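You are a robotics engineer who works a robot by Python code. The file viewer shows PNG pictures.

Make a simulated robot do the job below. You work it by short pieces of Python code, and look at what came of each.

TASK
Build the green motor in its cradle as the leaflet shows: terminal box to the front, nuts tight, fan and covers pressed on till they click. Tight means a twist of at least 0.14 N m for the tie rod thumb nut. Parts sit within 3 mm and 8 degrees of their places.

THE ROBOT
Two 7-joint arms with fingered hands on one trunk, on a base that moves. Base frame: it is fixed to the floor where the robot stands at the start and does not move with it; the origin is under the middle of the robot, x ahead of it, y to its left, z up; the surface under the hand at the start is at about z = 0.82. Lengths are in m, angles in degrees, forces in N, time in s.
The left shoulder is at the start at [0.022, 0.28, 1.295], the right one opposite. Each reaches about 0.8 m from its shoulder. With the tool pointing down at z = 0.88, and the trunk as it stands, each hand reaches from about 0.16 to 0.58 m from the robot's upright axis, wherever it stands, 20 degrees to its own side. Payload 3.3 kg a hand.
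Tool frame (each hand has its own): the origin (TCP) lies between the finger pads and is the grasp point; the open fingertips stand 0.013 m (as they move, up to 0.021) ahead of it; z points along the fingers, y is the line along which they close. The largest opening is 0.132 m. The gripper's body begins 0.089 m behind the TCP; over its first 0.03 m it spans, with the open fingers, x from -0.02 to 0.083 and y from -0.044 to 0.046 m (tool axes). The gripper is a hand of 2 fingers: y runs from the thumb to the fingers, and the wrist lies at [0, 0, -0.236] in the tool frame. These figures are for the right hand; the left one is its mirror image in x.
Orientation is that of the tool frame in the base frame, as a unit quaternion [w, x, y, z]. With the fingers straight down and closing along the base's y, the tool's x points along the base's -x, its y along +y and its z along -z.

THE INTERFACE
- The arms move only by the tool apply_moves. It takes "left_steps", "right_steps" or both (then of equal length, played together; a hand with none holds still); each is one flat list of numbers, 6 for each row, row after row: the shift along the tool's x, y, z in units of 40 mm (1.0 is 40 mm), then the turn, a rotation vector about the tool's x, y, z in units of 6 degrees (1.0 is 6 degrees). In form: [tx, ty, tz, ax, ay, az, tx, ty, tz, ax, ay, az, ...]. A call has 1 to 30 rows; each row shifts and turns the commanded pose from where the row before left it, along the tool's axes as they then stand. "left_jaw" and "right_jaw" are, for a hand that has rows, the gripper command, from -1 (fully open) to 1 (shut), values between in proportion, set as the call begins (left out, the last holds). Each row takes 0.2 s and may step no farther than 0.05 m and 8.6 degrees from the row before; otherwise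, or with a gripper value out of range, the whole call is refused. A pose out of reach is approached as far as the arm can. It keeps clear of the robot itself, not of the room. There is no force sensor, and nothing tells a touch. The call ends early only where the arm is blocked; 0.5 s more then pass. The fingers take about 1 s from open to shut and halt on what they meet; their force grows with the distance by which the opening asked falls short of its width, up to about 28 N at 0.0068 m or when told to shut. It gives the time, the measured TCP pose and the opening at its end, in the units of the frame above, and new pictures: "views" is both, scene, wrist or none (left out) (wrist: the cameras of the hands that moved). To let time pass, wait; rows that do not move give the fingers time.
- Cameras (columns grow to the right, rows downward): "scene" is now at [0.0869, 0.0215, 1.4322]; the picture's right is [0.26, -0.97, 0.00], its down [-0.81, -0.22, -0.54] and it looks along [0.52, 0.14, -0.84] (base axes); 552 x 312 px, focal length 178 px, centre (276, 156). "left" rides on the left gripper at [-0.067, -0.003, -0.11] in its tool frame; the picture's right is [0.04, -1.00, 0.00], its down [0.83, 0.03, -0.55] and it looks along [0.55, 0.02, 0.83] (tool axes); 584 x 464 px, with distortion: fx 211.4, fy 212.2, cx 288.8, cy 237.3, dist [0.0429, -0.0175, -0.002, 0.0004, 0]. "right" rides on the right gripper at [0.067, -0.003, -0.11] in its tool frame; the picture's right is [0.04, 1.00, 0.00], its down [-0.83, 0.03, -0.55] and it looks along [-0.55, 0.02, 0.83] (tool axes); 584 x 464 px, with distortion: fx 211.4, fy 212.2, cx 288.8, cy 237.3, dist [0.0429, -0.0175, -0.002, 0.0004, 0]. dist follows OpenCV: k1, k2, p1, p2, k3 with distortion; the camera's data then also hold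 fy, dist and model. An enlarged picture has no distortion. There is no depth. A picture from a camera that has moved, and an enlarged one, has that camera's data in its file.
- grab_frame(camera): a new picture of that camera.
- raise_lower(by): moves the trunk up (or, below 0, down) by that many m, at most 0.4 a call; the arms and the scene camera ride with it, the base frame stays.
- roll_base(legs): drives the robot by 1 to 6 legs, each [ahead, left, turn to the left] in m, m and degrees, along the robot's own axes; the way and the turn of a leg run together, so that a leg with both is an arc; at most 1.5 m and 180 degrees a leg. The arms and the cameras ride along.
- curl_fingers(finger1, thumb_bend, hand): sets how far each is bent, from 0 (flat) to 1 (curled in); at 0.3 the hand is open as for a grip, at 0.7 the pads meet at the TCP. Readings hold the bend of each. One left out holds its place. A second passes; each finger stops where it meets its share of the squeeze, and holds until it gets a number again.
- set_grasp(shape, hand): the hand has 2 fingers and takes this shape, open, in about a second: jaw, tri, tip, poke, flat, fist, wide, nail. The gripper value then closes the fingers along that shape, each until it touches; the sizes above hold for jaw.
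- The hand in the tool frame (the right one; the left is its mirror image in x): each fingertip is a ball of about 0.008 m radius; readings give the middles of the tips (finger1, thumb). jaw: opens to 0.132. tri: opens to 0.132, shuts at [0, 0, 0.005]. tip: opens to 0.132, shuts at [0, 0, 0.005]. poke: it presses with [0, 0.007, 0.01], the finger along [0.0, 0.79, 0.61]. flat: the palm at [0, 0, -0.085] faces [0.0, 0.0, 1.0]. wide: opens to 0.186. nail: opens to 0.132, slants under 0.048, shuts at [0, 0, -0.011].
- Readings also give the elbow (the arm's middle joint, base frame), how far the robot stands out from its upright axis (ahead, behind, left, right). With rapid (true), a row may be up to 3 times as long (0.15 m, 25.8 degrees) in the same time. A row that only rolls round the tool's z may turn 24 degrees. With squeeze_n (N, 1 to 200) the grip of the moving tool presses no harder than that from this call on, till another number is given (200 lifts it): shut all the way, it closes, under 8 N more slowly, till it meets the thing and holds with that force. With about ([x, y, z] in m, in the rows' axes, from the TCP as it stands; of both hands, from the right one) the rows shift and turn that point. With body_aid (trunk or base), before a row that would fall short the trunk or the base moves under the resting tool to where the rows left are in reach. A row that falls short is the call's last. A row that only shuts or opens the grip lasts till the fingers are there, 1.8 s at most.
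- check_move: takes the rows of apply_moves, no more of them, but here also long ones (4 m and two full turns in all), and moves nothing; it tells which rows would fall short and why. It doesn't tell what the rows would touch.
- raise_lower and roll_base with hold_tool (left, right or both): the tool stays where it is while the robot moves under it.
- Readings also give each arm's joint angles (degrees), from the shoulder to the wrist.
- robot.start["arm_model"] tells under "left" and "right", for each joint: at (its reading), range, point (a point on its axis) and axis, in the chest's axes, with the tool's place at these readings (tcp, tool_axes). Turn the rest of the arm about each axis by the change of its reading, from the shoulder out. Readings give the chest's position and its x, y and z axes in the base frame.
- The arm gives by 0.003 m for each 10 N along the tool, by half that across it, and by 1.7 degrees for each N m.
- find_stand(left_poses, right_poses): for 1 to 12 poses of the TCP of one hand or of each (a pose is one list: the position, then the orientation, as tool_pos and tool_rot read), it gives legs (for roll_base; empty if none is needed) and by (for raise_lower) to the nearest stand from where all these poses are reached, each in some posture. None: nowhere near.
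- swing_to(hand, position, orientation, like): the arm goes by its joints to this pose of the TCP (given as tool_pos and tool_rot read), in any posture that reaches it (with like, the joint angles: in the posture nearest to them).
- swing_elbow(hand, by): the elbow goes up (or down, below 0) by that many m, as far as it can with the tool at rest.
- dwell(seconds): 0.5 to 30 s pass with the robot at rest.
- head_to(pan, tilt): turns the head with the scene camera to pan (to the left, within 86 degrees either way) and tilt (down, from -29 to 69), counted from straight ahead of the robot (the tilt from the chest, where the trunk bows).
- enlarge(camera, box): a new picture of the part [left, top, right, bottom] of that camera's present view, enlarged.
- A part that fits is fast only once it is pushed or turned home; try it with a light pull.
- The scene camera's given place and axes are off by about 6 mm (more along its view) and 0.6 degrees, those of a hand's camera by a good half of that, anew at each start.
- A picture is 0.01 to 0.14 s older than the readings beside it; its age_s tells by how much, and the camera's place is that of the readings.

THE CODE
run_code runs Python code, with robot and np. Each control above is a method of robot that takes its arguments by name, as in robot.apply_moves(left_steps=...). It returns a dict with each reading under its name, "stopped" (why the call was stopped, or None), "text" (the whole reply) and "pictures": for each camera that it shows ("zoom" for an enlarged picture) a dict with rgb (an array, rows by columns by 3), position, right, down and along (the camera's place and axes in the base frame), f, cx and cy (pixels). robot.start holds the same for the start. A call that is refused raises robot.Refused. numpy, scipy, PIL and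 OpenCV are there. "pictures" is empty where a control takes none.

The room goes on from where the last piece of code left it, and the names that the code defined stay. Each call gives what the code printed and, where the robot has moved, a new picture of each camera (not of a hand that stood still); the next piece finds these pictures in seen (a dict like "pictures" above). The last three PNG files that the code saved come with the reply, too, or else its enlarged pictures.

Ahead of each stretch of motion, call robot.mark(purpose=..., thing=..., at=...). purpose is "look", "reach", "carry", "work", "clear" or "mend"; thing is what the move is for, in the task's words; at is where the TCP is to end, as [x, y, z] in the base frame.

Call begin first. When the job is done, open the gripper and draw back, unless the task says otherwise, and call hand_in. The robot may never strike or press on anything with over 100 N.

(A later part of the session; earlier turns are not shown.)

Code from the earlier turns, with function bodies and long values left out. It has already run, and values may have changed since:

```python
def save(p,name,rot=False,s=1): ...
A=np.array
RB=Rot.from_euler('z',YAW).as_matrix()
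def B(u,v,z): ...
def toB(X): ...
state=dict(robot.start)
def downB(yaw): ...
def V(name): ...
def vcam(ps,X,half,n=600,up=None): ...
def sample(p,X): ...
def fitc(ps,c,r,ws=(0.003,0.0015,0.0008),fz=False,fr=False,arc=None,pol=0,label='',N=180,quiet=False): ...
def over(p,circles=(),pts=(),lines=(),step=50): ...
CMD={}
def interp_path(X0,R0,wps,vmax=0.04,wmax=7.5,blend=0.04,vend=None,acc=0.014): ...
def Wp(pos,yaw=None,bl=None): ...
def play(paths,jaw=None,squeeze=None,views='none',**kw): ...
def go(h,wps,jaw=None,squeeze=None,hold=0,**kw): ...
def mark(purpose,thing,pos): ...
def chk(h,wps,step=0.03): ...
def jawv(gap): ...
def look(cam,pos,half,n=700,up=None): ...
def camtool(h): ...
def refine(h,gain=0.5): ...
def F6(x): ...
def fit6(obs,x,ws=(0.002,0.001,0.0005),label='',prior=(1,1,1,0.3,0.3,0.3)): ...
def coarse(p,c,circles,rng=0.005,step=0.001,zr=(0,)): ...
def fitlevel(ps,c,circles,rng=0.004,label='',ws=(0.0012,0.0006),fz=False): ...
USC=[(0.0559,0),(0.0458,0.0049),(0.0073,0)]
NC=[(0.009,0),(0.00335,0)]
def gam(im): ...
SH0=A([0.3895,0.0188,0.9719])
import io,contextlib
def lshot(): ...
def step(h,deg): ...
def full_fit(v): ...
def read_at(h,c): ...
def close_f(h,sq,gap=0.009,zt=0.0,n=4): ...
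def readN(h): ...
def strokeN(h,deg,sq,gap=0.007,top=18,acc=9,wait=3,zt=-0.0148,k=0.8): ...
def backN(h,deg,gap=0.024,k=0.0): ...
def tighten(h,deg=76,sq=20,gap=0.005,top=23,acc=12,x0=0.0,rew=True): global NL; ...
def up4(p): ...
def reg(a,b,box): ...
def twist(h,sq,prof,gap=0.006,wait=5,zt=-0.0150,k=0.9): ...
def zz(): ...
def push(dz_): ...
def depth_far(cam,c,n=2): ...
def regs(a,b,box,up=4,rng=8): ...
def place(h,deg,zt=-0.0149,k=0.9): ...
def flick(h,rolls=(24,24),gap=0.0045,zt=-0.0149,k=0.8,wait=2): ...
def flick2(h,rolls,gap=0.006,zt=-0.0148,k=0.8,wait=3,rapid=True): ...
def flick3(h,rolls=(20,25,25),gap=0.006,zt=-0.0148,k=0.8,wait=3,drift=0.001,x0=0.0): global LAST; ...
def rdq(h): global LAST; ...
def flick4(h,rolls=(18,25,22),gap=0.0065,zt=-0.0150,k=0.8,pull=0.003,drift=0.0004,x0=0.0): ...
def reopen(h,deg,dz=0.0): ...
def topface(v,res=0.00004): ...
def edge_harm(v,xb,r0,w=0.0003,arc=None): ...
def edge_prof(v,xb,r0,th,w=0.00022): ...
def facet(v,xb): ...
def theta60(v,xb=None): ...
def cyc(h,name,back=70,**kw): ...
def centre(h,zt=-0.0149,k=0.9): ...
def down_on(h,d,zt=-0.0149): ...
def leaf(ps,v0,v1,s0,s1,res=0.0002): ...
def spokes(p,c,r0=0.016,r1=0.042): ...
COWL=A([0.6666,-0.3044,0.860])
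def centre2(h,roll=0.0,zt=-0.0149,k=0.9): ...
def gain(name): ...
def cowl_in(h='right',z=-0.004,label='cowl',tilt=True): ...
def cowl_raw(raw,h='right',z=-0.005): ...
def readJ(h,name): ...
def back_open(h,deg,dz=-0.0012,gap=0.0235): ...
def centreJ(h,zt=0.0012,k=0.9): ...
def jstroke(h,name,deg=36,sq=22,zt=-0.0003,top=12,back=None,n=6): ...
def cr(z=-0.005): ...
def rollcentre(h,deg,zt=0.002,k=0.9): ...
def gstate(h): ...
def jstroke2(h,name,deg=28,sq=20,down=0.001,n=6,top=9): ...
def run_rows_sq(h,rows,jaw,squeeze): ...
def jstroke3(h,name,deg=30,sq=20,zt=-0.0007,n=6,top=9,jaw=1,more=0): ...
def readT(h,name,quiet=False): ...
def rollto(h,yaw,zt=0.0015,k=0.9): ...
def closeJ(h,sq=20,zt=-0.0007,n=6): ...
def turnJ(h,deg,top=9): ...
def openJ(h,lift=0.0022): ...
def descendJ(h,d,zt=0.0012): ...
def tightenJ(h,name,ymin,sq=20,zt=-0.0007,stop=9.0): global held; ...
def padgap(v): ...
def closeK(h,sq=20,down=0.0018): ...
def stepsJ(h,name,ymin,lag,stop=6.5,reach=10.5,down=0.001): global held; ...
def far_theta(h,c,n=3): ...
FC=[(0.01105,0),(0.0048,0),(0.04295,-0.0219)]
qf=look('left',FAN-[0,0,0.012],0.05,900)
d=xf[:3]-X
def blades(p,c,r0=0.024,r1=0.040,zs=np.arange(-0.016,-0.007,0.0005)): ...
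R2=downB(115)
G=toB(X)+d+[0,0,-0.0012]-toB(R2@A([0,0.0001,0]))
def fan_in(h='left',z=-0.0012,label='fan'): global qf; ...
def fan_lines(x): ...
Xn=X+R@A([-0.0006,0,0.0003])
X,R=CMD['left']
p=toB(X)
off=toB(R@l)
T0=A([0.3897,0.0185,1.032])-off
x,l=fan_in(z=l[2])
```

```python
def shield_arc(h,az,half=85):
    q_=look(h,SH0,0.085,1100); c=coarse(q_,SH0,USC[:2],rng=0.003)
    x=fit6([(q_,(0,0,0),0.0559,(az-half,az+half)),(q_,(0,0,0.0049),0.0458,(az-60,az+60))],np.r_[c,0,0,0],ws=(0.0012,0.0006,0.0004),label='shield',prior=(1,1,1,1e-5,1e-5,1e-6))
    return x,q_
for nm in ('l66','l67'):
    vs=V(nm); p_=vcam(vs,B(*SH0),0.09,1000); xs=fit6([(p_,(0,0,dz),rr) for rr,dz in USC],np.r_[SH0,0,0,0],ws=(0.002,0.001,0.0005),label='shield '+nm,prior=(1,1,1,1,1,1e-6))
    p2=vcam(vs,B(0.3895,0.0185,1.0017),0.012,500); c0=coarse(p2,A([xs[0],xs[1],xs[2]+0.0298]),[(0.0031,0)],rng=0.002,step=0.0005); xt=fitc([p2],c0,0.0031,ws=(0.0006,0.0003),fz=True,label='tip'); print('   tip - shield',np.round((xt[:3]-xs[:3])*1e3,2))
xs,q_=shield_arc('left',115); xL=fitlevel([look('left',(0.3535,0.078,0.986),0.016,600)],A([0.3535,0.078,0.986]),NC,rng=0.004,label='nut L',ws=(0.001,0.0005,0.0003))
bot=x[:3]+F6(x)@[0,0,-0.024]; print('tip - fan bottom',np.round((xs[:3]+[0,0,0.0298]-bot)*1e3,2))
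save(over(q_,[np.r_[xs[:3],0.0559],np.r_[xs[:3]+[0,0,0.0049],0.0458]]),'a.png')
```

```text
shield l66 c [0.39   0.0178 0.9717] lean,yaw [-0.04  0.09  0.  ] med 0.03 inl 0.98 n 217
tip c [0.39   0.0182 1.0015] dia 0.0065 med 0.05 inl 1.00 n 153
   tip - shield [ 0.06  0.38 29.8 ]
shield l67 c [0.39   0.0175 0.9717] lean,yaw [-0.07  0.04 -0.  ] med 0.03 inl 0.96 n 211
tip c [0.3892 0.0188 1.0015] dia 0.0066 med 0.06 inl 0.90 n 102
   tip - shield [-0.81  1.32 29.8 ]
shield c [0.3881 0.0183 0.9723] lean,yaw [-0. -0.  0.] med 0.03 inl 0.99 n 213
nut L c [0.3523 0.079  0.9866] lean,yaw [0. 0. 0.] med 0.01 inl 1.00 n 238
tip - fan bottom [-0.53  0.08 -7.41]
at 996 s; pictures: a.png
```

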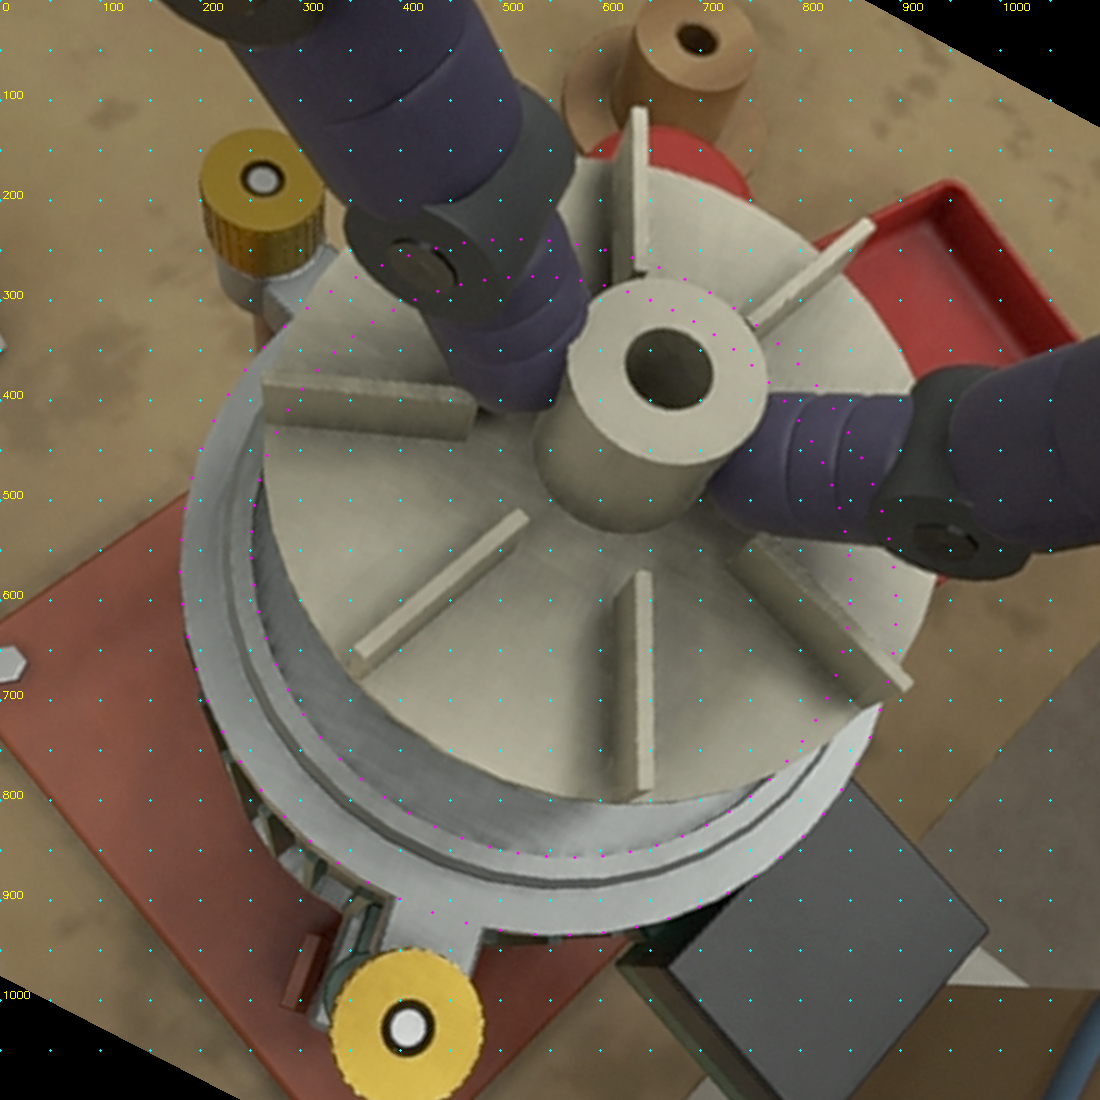

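```python
X,R=CMD['left']; p=toB(X); sh=A([-0.0005,0.0003,0])
go('left',[Wp(p+sh+[0,0,-0.004],R,0.002),Wp(p+sh+[0,0,-0.018],R)],vmax=0.005,acc=0.003,vend=0.003)
x,l=fan_in(z=l[2]); xs,q_=shield_arc('left',115); print('hub top above shield rim %.2f'%((x[2]-xs[2])*1e3),'offset',np.round((x[:2]-xs[:2])*1e3,2))
save(over(qf,lines=fan_lines(x)),'a.png')
```

```text
left err mm [1.33 1.19 0.1 ] deg [ 0.11 -0.01  0.04]
left B [0.3919 0.021  1.0144] yaw 114.94 lean [-0.07 -0.09] gap 0.0122 q [ 110.  -16. -104.   94.  -69.   17.   34.] tips [-0.0004  0.0154  0.0038  0.0005 -0.0094  0.0039] t 997.2
fan c [0.3887 0.0204 1.0151] lean,yaw [ 0.72  3.38 -0.  ] med 0.07 inl 1.00 n 258
   in tool [-0.98  2.38 -0.85]
shield c [0.3881 0.0179 0.972 ] lean,yaw [-0. -0. -0.] med 0.03 inl 1.00 n 205
hub top above shield rim 43.07 offset [0.64 2.48]
at 999 s; pictures: scene, left, a.png
```

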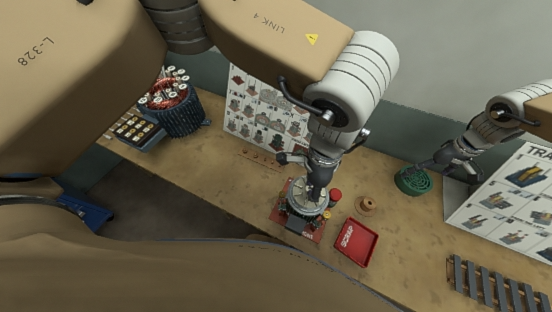

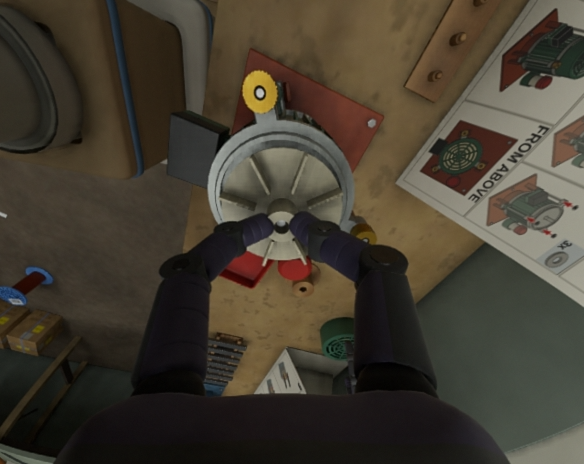

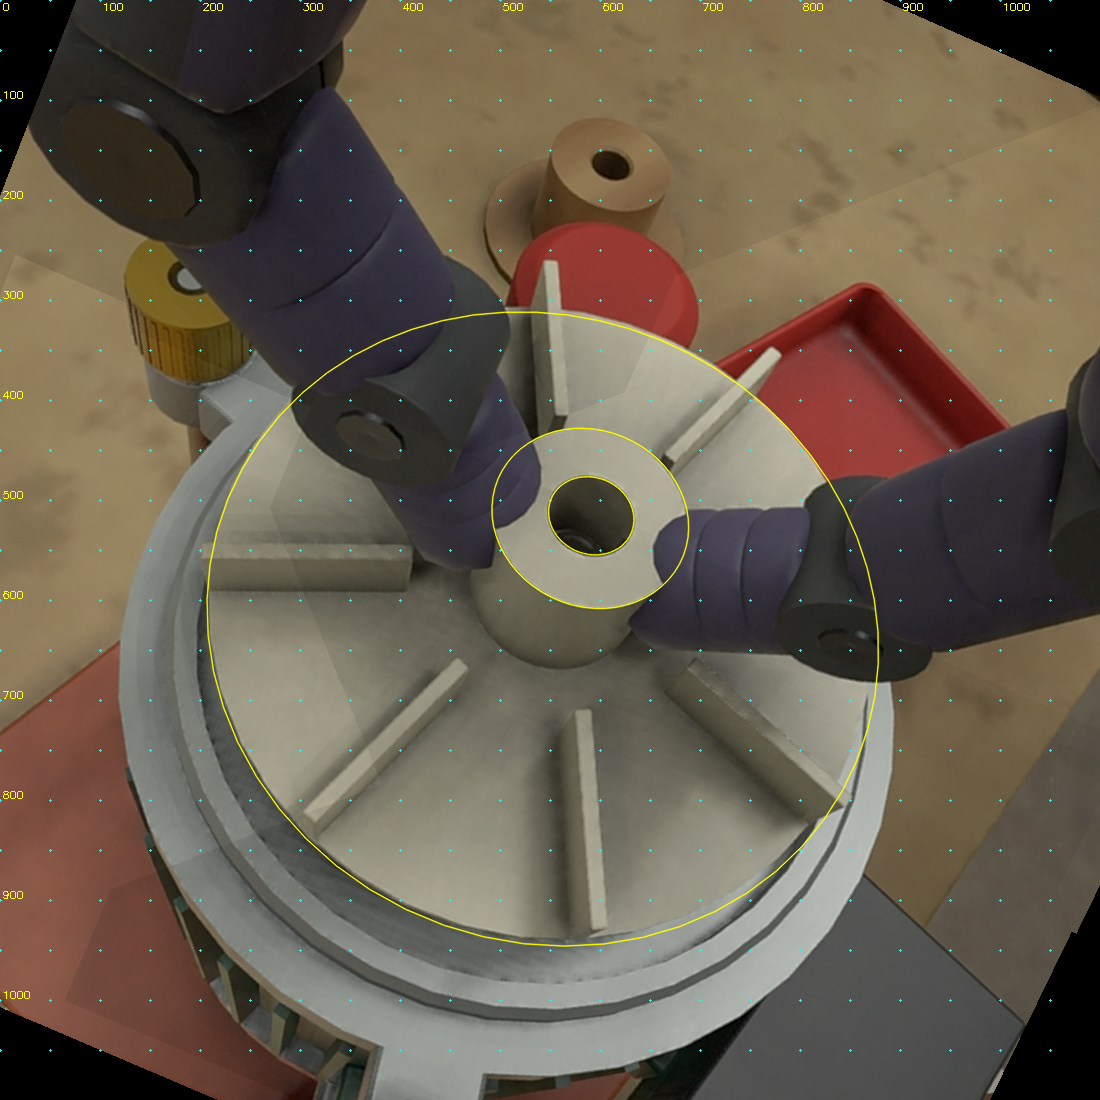

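```python
def fan_fit(q,c,lean=(0,0),az=115):
    x0=fit6([(q,(0,0,0),0.01105,(az-55,az+55)),(q,(0,0,0),0.01105,(az+125,az+235)),(q,(0,0,0),0.0048)],np.r_[c,np.radians(lean),0],ws=(0.001,0.0005,0.0003),label=' hub',prior=(1,1,1,1e-3,1e-3,1e-6))
    best=None
    th=np.radians(np.r_[np.arange(az-75,az+76,3),np.arange(az+135,az+226,3)]); e=np.stack([np.cos(th),np.sin(th),0*th],1)
    for a in np.arange(-4,4.1,0.5):
        for b in np.arange(-4,4.1,0.5):
            xx=np.r_[x0[:3],np.radians([a,b]),0]; F=F6(xx)
            ci,o1=sample(q,(xx[:3]+(0.0425*e+[0,0,-0.0219])@F.T)@RB.T); co,o2=sample(q,(xx[:3]+(0.0434*e+[0,0,-0.0219])@F.T)@RB.T)
            yi=(ci[:,0]-ci[:,2])/(ci.sum(1)+20); yo=(co[:,0]-co[:,2])/(co.sum(1)+20)
            sc=np.clip(np.abs(yi-yo),0,0.04).mean()
            if best is None or sc>best[0]: best=(sc,xx)
    with contextlib.redirect_stdout(io.StringIO()):
        x=fit6([(q,(0,0,0),0.01105,(az-55,az+55)),(q,(0,0,0),0.01105,(az+125,az+235)),(q,(0,0,0),0.0048),(q,(0,0,-0.0219),0.04295,(az-75,az+75)),(q,(0,0,-0.0219),0.04295,(az+135,az+225))],best[1],ws=(0.0004,0.0003),prior=(1,1,1,1,1,1e-6))
    print('fan',x[:3],'lean',np.round(np.degrees(x[3:5]),2),'(coarse',np.round(np.degrees(best[1][3:5]),1),')'); return x
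x=fan_fit(qf,x[:3]); print('hub top above shield rim %.2f'%((x[2]-xs[2])*1e3),'offset',np.round((x[:2]-xs[:2])*1e3,2))
save(over(qf,lines=fan_lines(x)),'a.png')
```

```text
hub c [0.3887 0.0203 1.0149] lean,yaw [-0.01  2.75 -0.  ] med 0.05 inl 1.00 n 306
fan [0.3889 0.0198 1.0141] lean [-0.62  3.82] (coarse [-1.  4.] )
hub top above shield rim 42.05 offset [0.84 1.91]
at 999 s; pictures: a.png
```

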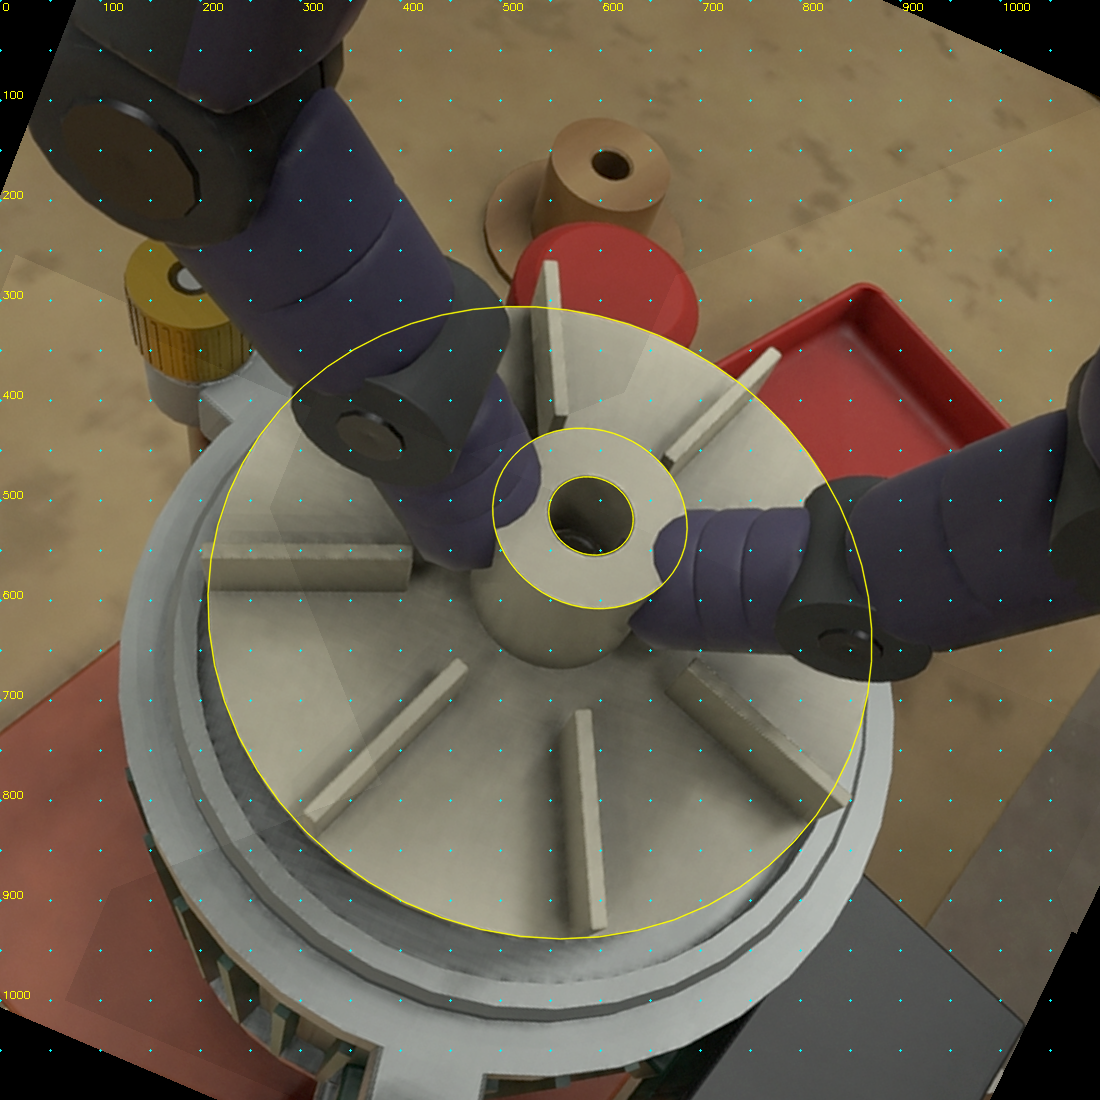

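```python
X,R=CMD['left']; p=toB(X); sh=A([-0.0007,-0.0016,0])
go('left',[Wp(p+sh+[0,0,-0.002],R,0.001),Wp(p+sh+[0,0,-0.0105],R)],vmax=0.004,acc=0.002,vend=0.002)
def fan_state(z=-0.001):
    global qf,x,xs,l
    X,R=camtool('left'); c=X+toB(R@A([0,l[1],z])); qf=look('left',c-[0,0,0.012],0.066,1100)
    c=coarse(qf,c,FC[:2],rng=0.003,step=0.0005)
    with contextlib.redirect_stdout(io.StringIO()): xs,q_=shield_arc('left',115)
    x=fan_fit(qf,c); l=R.T@RB@(x[:3]-X); t=A(state['left_fingertips'])
    print('   hub top above shield rim %.2f'%((x[2]-xs[2])*1e3),'offset',np.round((x[:2]-xs[:2])*1e3,2),'in tool',np.round(l*1e3,2),'hand above rim %.2f'%((X[2]-xs[2])*1e3),'cmd %.2f'%((toB(CMD['left'][0])[2]-0.972)*1e3),'half %.1f tipz %.1f'%((t[0,1]-t[1,1])*500,t[:,2].mean()*1e3))
    save(over(qf,lines=fan_lines(x)),'a.png')
fan_state()
```

```text
left err mm [ 1.45  1.81 10.6 ] deg [-0.11 -0.28  0.04]
left B [0.3913 0.0201 1.0144] yaw 114.94 lean [ 0.19 -0.31] gap 0.0144 q [ 109.  -16. -103.   94.  -71.   16.   34.] tips [ 0.0003  0.0142  0.0032  0.0002 -0.0068  0.0027] t 1000.2
 hub c [0.3899 0.0197 1.0188] lean,yaw [ 0.   -1.53 -0.  ] med 0.12 inl 0.94 n 191
fan [0.3898 0.0201 1.0191] lean [-0.81 -4.06] (coarse [-1. -4.] )
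   hub top above shield rim 47.04 offset [1.2  1.76] in tool [-1.09  1.2  -4.72] hand above rim 42.33 cmd 31.80 half 10.5 tipz 3.0
at 1000 s; pictures: scene, a.png
```

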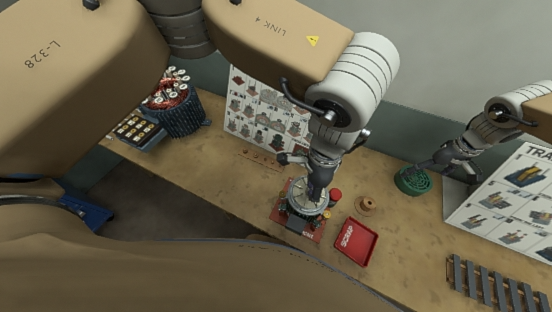

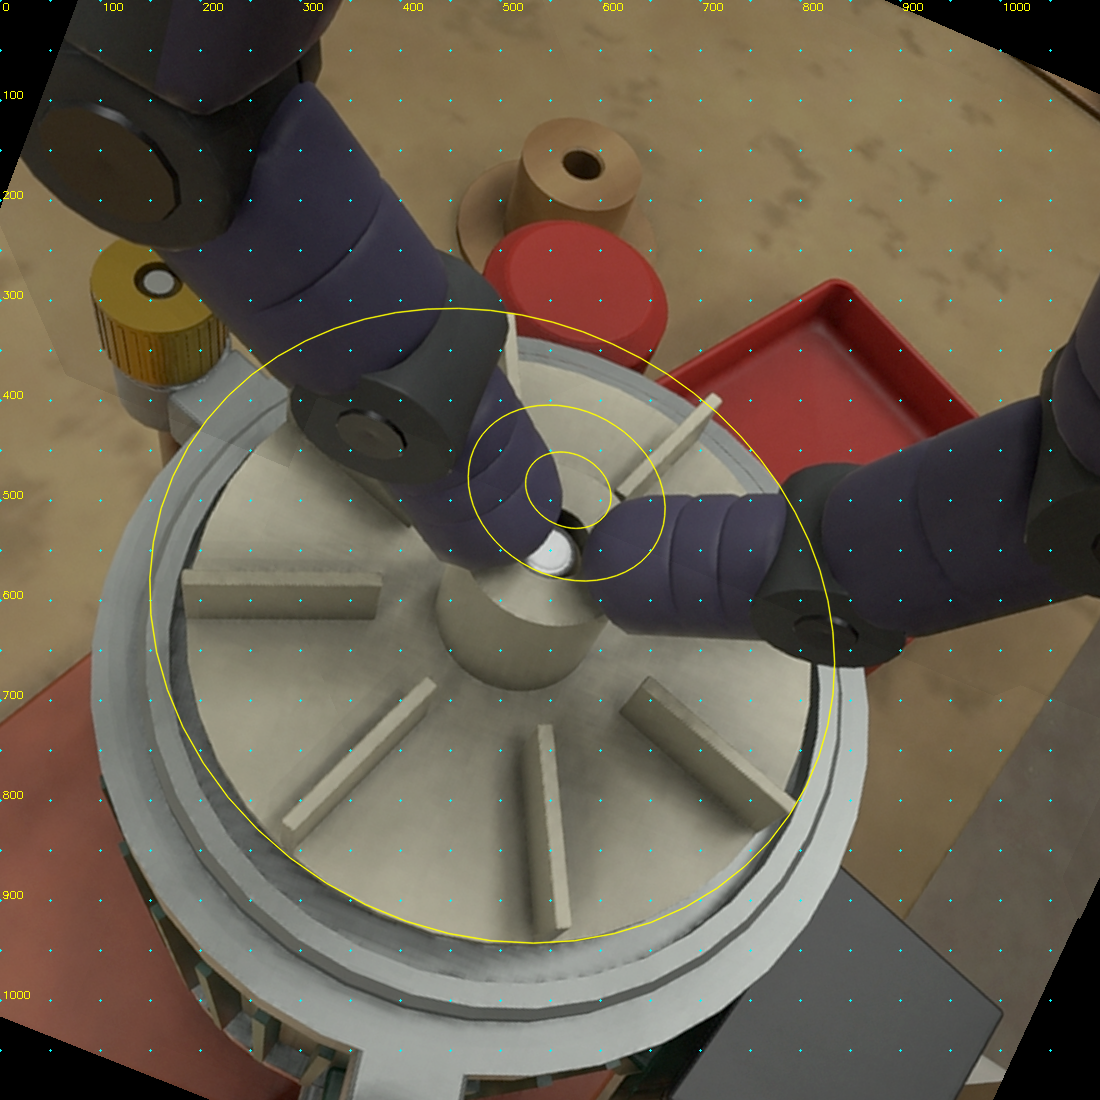

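```python
def fan_disc(q,xs,z0,az=115):
    best=None; th=np.radians(np.r_[np.arange(az-85,az+86,3),np.arange(az+150,az+226,3)]); e=np.stack([np.cos(th),np.sin(th),0*th],1)
    for dz in np.arange(-0.005,0.0051,0.0005):
        for a in np.arange(-0.0015,0.0016,0.0005):
            for b in np.arange(-0.0015,0.0016,0.0005):
                c=xs[:3]+[a,b,z0+dz-0.0219]
                ci,o1=sample(q,(c+0.0425*e)@RB.T); co,o2=sample(q,(c+0.0434*e)@RB.T)
                yi=(ci[:,0]-ci[:,2])/(ci.sum(1)+20); yo=(co[:,0]-co[:,2])/(co.sum(1)+20); sc=np.clip(yi-yo,-0.04,0.04).mean()
                if best is None or sc>best[0]: best=(sc,c)
    with contextlib.redirect_stdout(io.StringIO()):
        x=fit6([(q,(0,0,0),0.01105,(az-50,az+50)),(q,(0,0,-0.0219),0.04295,(az-85,az+85)),(q,(0,0,-0.0219),0.04295,(az+150,az+225))],np.r_[best[1]+[0,0,0.0219],0,0,0],ws=(0.0005,0.0003),prior=(1,1,1,0.02,0.02,1e-6))
    print('fan',x[:3],'lean',np.round(np.degrees(x[3:5]),2),'hub top above rim %.2f (coarse %.1f)'%((x[2]-xs[2])*1e3,(best[1][2]+0.0219-xs[2])*1e3),'offset',np.round((x[:2]-xs[:2])*1e3,2)); return x
x=fan_disc(qf,xs,0.033); save(over(qf,lines=fan_lines(x)),'a.png')
print(state['stopped']); save(look('left',x[:3],0.018,700),'b.png')
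```

```text
fan [0.3898 0.0178 1.0038] lean [ 0.19 -0.48] hub top above rim 31.78 (coarse 32.0) offset [ 1.18 -0.48]
None
at 1000 s; pictures: a.png, b.png
```

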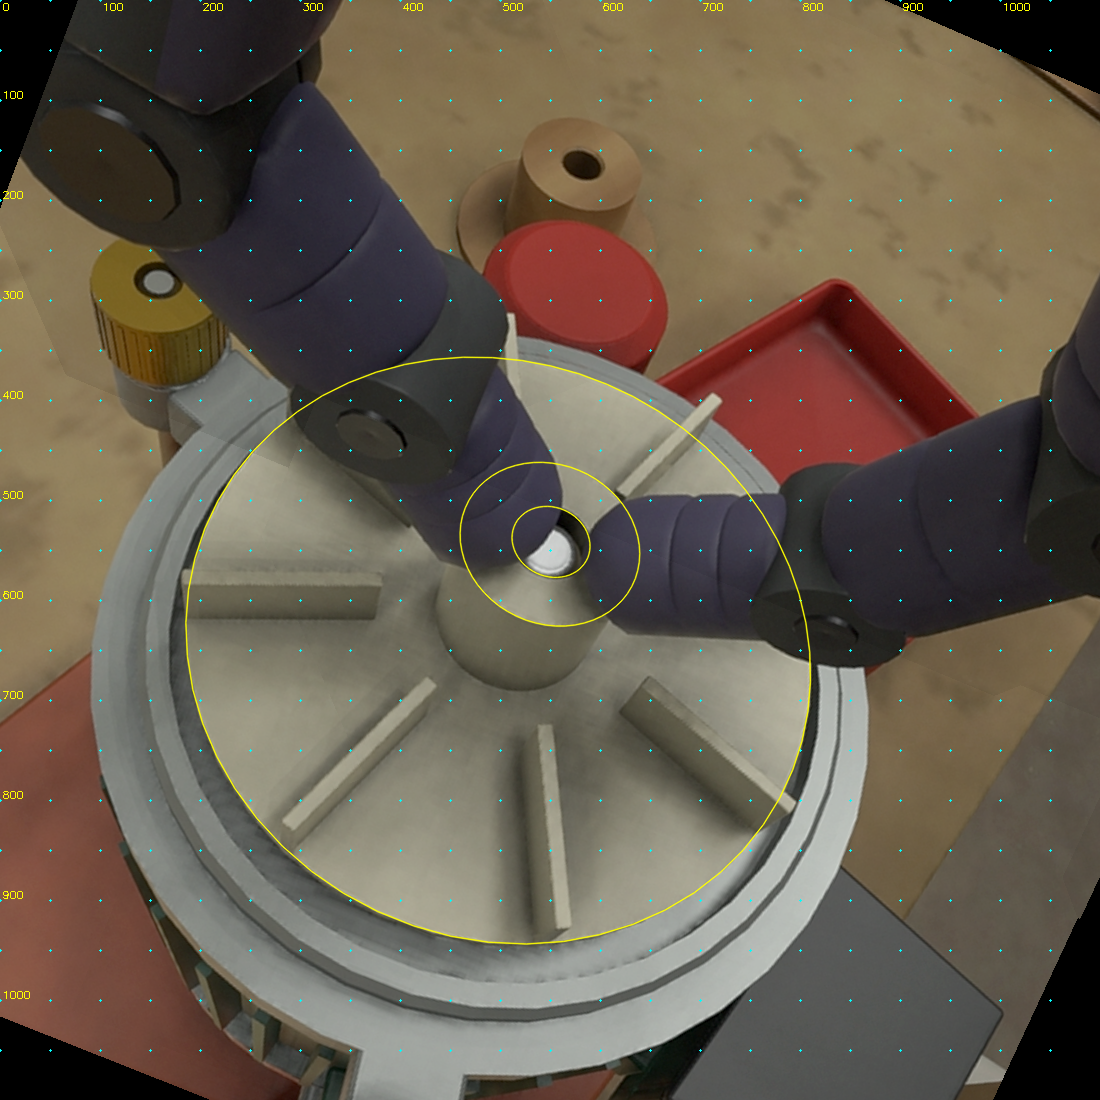

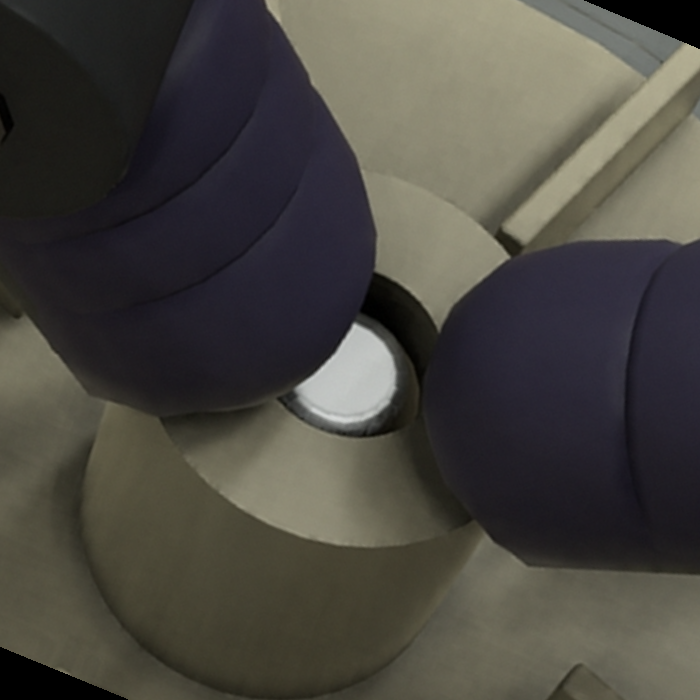

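```python
mark('work','fan',(0.3895,0.0183,1.004))
X,R=CMD['left']; zs=(0.005,0.009,0.010,0.007,0.003,0.0,-0.0005); ctr=RB@A([-0.0015,-0.0005,0])
play({'left':[(X+[0,0,a_]+ctr*min(1,i/3),R) for i,a_ in enumerate(zs)]},jaw={'left':jawv(0.034)},squeeze=200)
refine('left',1.0)
def fan_now():
    global qf,xs,x,l
    X,R=camtool('left'); qf=look('left',SH0+[0,0,0.02],0.066,1100)
    with contextlib.redirect_stdout(io.StringIO()): xs,q_=shield_arc('left',115)
    x=fan_disc(qf,xs,0.033); l=R.T@RB@(x[:3]-X); t=A(state['left_fingertips'])
    print('   in tool',np.round(l*1e3,2),'hand above rim %.2f'%((X[2]-xs[2])*1e3),'rim z %.4f'%xs[2],'tips',np.round(t[:,1:]*1e3,1).tolist()); save(over(qf,lines=fan_lines(x)),'a.png')
fan_now(); print(blades(qf,x)[-1])
```

```text
left err mm [1.54 1.65 1.2 ] deg [0.18 0.08 0.04]
left B [0.3899 0.0194 1.0045] yaw 114.94 lean [-0.16 -0.01] gap 0.0335 q [ 106.  -16. -103.   93.  -72.   14.   34.] tips [-0.0002  0.0254  0.0047 -0.0005 -0.0261  0.0052] t 1002.1
fan [0.3894 0.0189 1.0032] lean [-0.01 -0.15] hub top above rim 31.84 (coarse 32.0) offset [0.56 0.23]
   in tool [-0.19  0.62  0.35] hand above rim 32.19 rim z 0.9713 tips [[25.4, 4.7], [-26.1, 5.2]]
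(30.3, -0.0115, np.float64(2.0))
at 1002 s; pictures: scene, left, a.png
```

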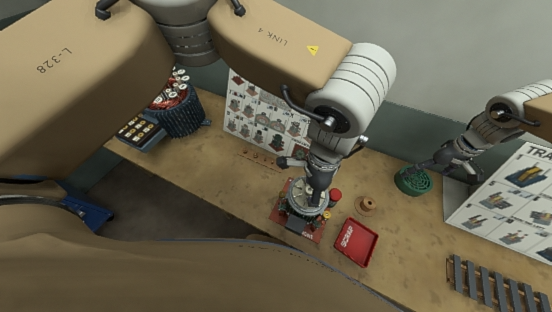

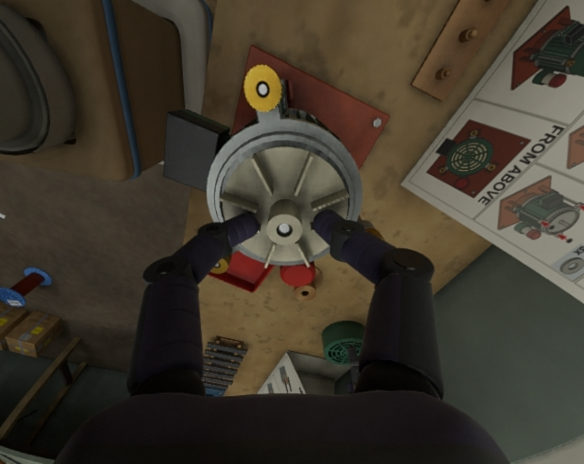

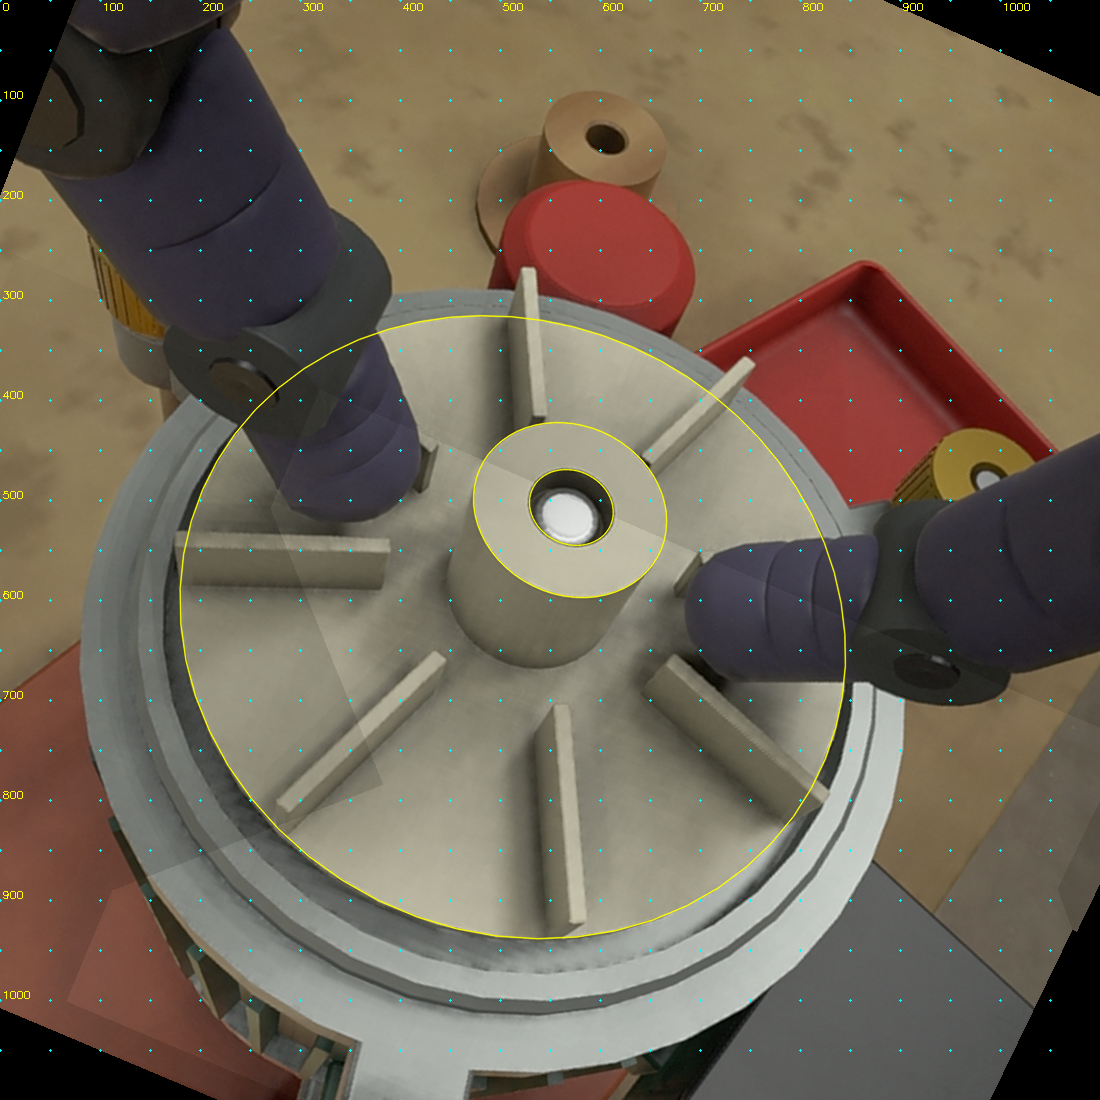

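```python
X,R=CMD['left']; X1=X+[0,0,-0.0018]
with contextlib.redirect_stdout(io.StringIO()): play({'left':[(X1,R)]*6},jaw={'left':1},squeeze=6)
print(state['t'],state['left_finger_gap']); fan_now()
with contextlib.redirect_stdout(io.StringIO()): play({'left':[(X1+[0,0,a_],R) for a_ in (0.0012,0.0024,0.003)]})
print(state['t'],state['left_finger_gap']); fan_now()
```

```text
1003.7 0.0116
fan [0.3861 0.017  1.0036] lean [-1.09 -0.48] hub top above rim 31.87 (coarse 32.5) offset [-1.97 -0.74]
   in tool [-0.02  5.15 -0.61] hand above rim 31.25 rim z 0.9717 tips [[20.0, 5.7], [-12.9, 5.1]]
1004.7 0.0118
fan [0.3864 0.017  1.0037] lean [-1.06 -0.56] hub top above rim 31.88 (coarse 32.0) offset [-1.93 -0.88]
   in tool [ 0.    4.22 -0.58] hand above rim 31.29 rim z 0.9719 tips [[19.7, 6.3], [-12.3, 6.6]]
at 1005 s; pictures: scene, left, a.png
```

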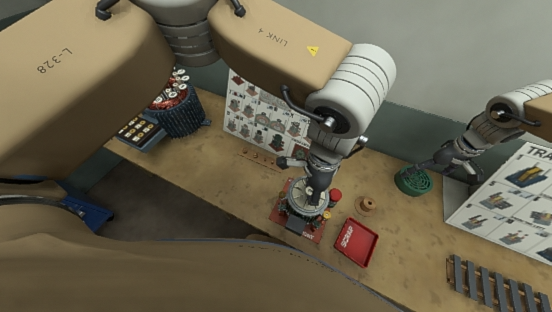

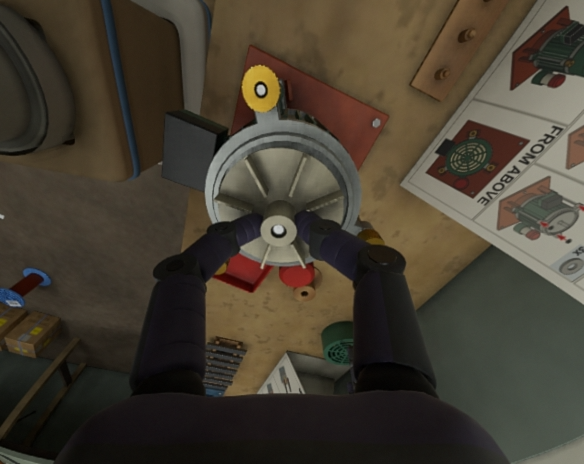

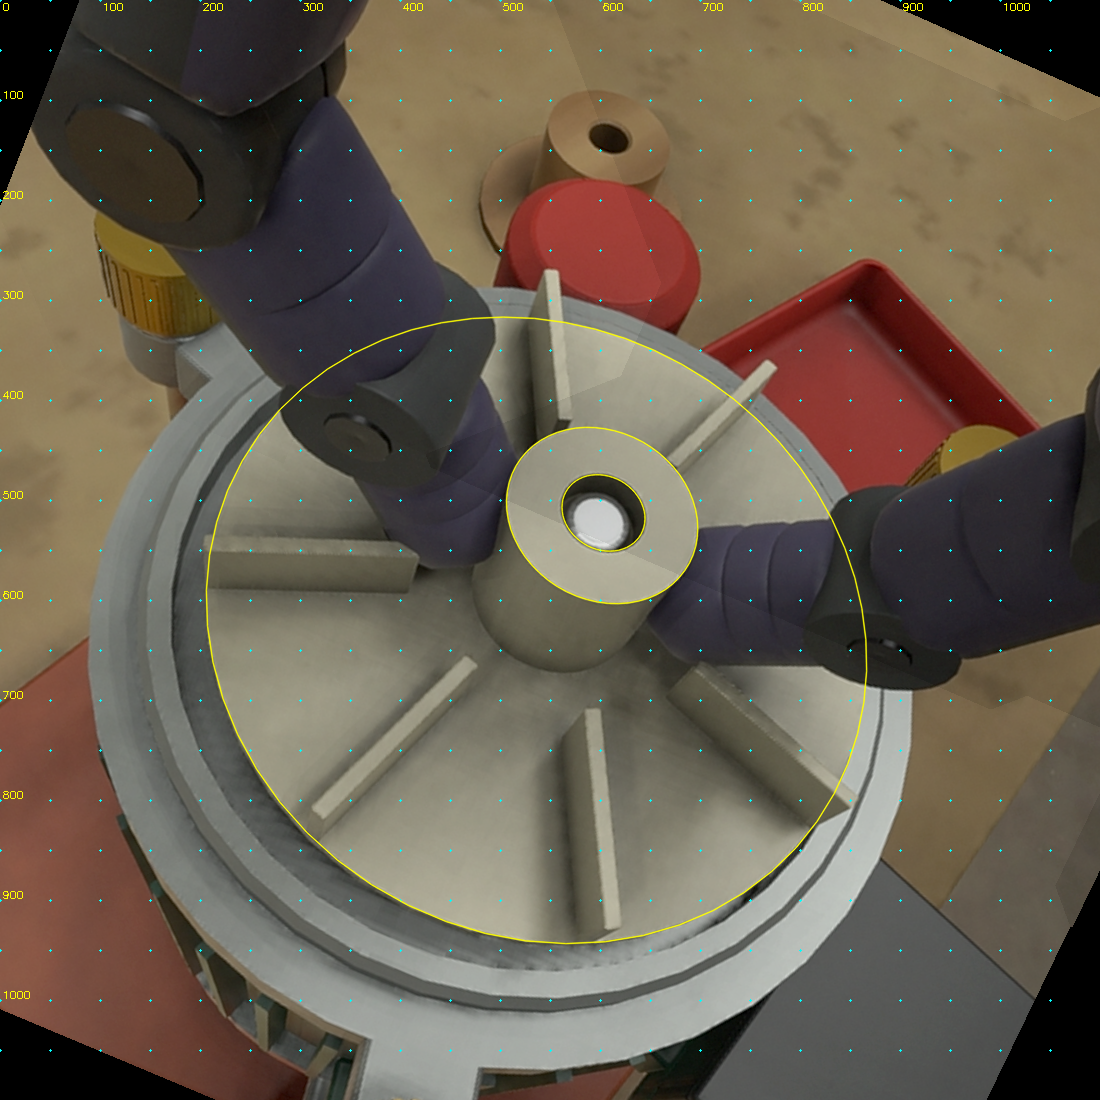

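```python
mark('clear','fan',(0.363,0.25,1.0))
X,R=CMD['left']; p=toB(X)
path=[(X+[0,0,-0.001],R),(X+[0,0,-0.001],R)]
path+=interp_path(*path[-1],[Wp((p[0],p[1],1.045),R,0.02),Wp((0.372,0.15,1.04),108,0.04),Wp((0.363,0.25,1.0),105)],vmax=0.036)
play({'left':path},jaw={'left':jawv(0.05)},squeeze=200); refine('left',1.0)
q_=look('left',SH0+[0,0,0.012],0.085,1100); save(gam(q_['rgb']),'a.png')
qs=look('scene',SH0+[0,0,0.012],0.085,900); save(qs,'b.png')
```

```text
left err mm [-1.15  1.93 -0.9 ] deg [-0.32 -0.    0.35]
left B [0.3618 0.2519 0.9991] yaw 105.35 lean [ 0.   -0.32] gap 0.05 q [ 109.   29. -112.  129.  -70.    5.   11.] tips [ 0.0005  0.0334  0.0045 -0.0003 -0.0335  0.0046] t 1007.5
at 1007 s; pictures: scene, left, a.png, b.png
```

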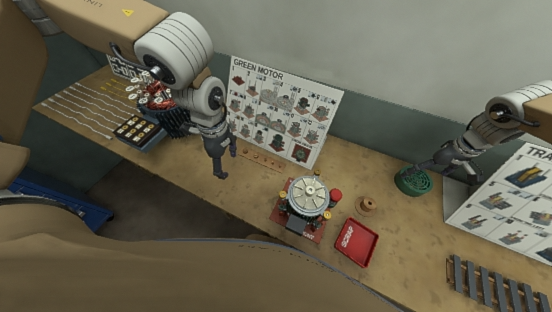

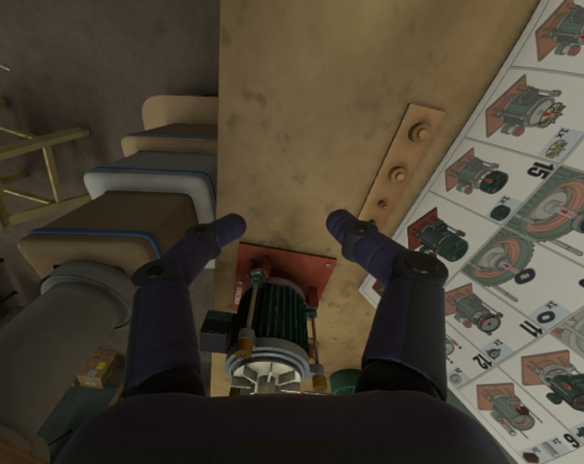

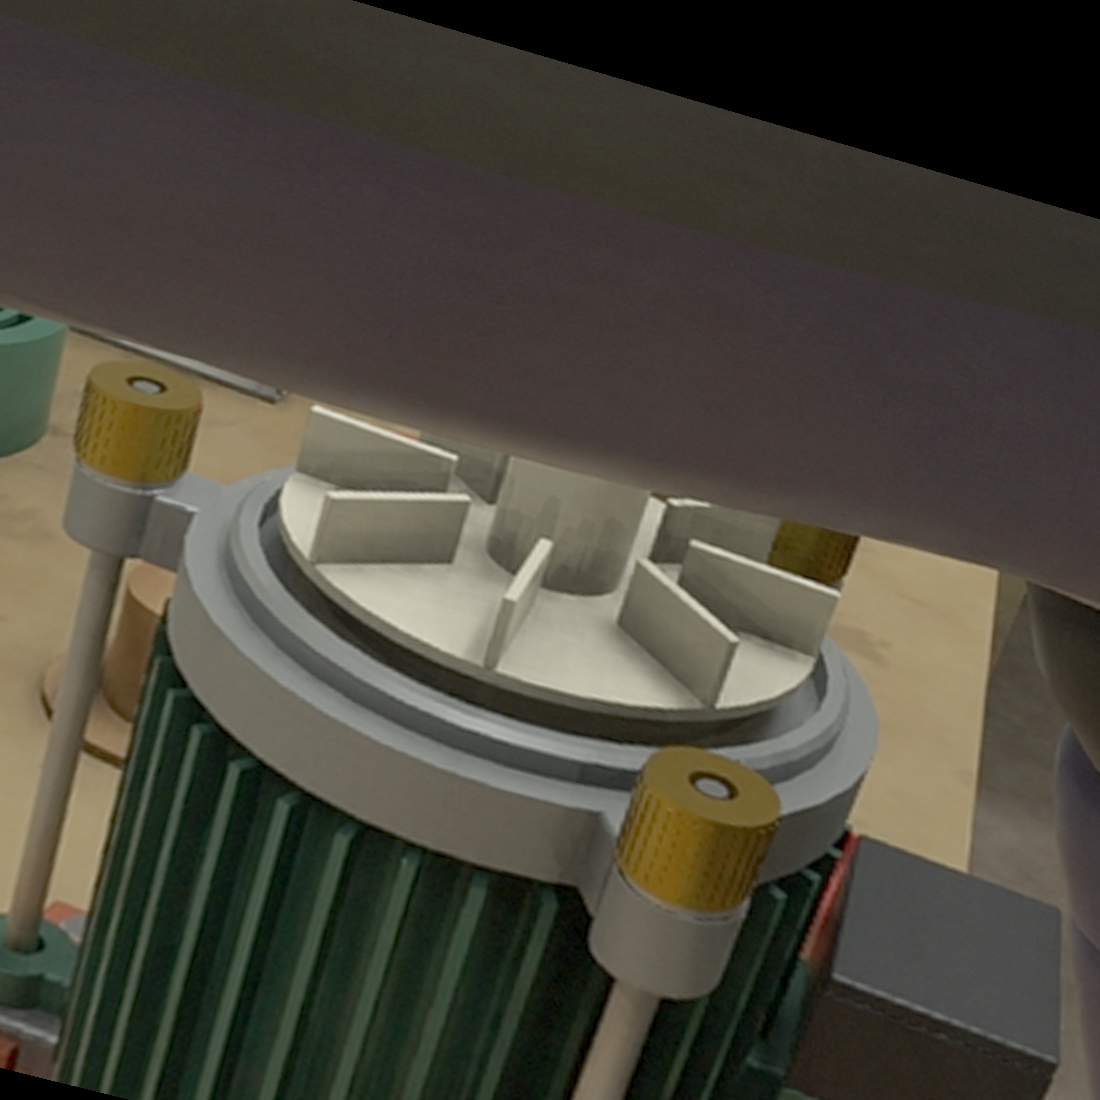

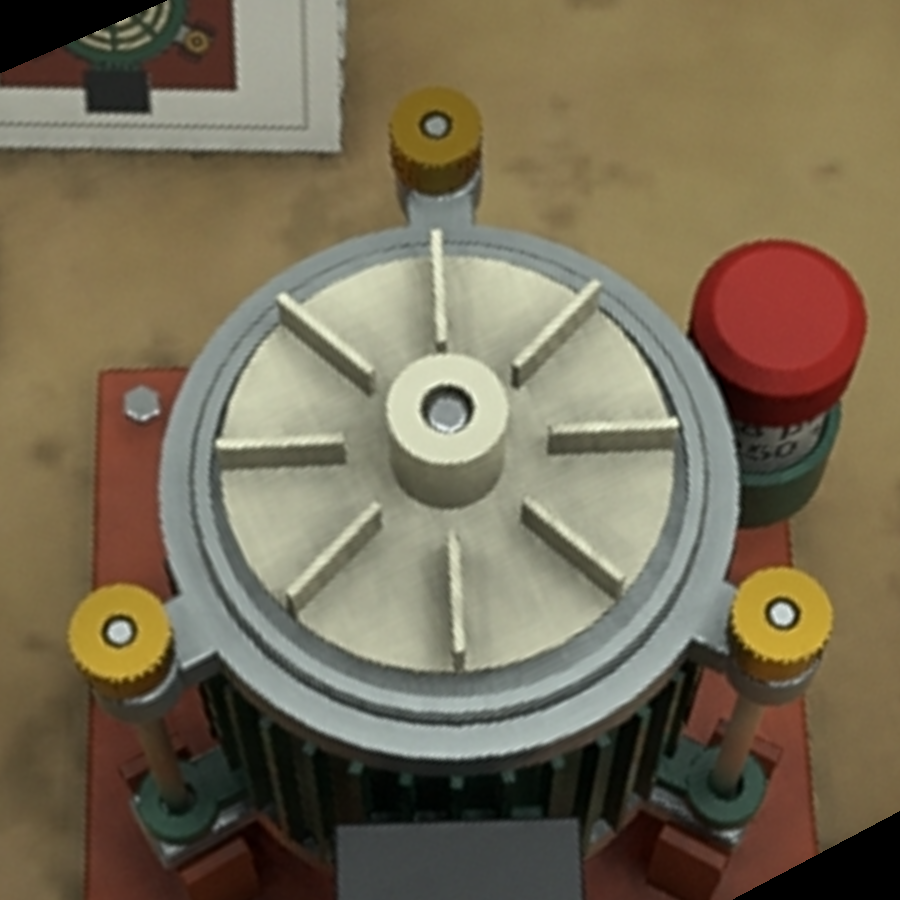

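```python
xs_=fitlevel([qs],SH0,USC[:2],rng=0.004,label='shield'); xf_=fit6([(qs,(0,0,dz),rr) for rr,dz in FC],np.r_[xs_[:3]+[0,0,0.0318],0,0,0],ws=(0.0015,0.0007,0.0004),label='fan',prior=(1,1,1,0.3,0.3,1e-6)); print(np.round((xf_[:3]-xs_[:3])*1e3,2))
refine('right',1.0)
qc=look('right',COWL,0.07,800); xc2=fitc([qc],coarse(qc,COWL,[(0.0539,0)],rng=0.005),0.0539,fr=True,label='cowl'); print(spokes(qc,xc2))
X,R=CMD['right']; d=xc2[:3]-camtool('right')[0]; p=toB(X)+d+[0,0,-0.0045]+toB(R@A([0,0.0003,0]))
mark('reach','fan cowl',tuple(p))
go('right',[Wp((p[0],p[1],p[2]+0.026),R,0.012),Wp(p,R)],vmax=0.02,vend=0.006)
x,l,q=cowl_in(z=-0.0045)
X,R=CMD['right']; Xn=X+R@A([l[0]*0.8,0,0])
play({'right':[(Xn,R)]*6},jaw={'right':1},squeeze=14)
x,l,q=cowl_in(z=-0.0045); print(state['right_fingertips'],spokes(q,x)); save(over(q,[np.r_[x[:3],0.0539]]),'a.png')
```

```text
shield c [0.3884 0.0189 0.9725] lean,yaw [ 0. -0.  0.] med 0.09 inl 0.96 n 188
fan c [0.3892 0.0194 1.0035] lean,yaw [0.01 0.03 0.  ] med 0.05 inl 0.98 n 321
[ 0.79  0.43 31.  ]
cowl c [ 0.6681 -0.3034  0.8603] dia 0.1078 med 0.02 inl 1.00 n 180
(np.float64(12.868561548679056), np.float64(12.5))
right err mm [-0.31 -1.81  1.79] deg [-0.06  0.02 -0.01]
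right B [ 0.6671 -0.3042  0.8569] yaw 30.90 lean [0.1  0.13] gap 0.1273 q [  84.   24. -128.   40.  -56.   25.    6.] tips [-0.0001  0.0714  0.0054  0.     -0.0718  0.0041] t 1009.4
cowl c [ 0.6675 -0.3022  0.8597] lean,yaw [-0.13  0.15 -0.  ] med 0.04 inl 1.00 n 213
   in tool [-0.85  0.98 -4.24]
right err mm [ 1.02 -2.36  0.89] deg [-0.06  0.02 -0.01]
right B [ 0.669  -0.3044  0.856 ] yaw 30.90 lean [0.1  0.13] gap 0.1024 q [  83.   23. -128.   39.  -56.   26.    6.] tips [ 0.0001  0.0564  0.0051  0.     -0.0595  0.0044] t 1012.0
cowl c [ 0.668  -0.3052  0.8592] lean,yaw [-0.12  0.15  0.  ] med 0.05 inl 1.00 n 213
   in tool [ 0.57 -0.67 -4.03]
[[0.0001, 0.0564, 0.0051], [0.0, -0.0595, 0.0044]] (np.float64(12.519655975184843), np.float64(12.5))
at 1012 s; pictures: scene, right, a.png
```

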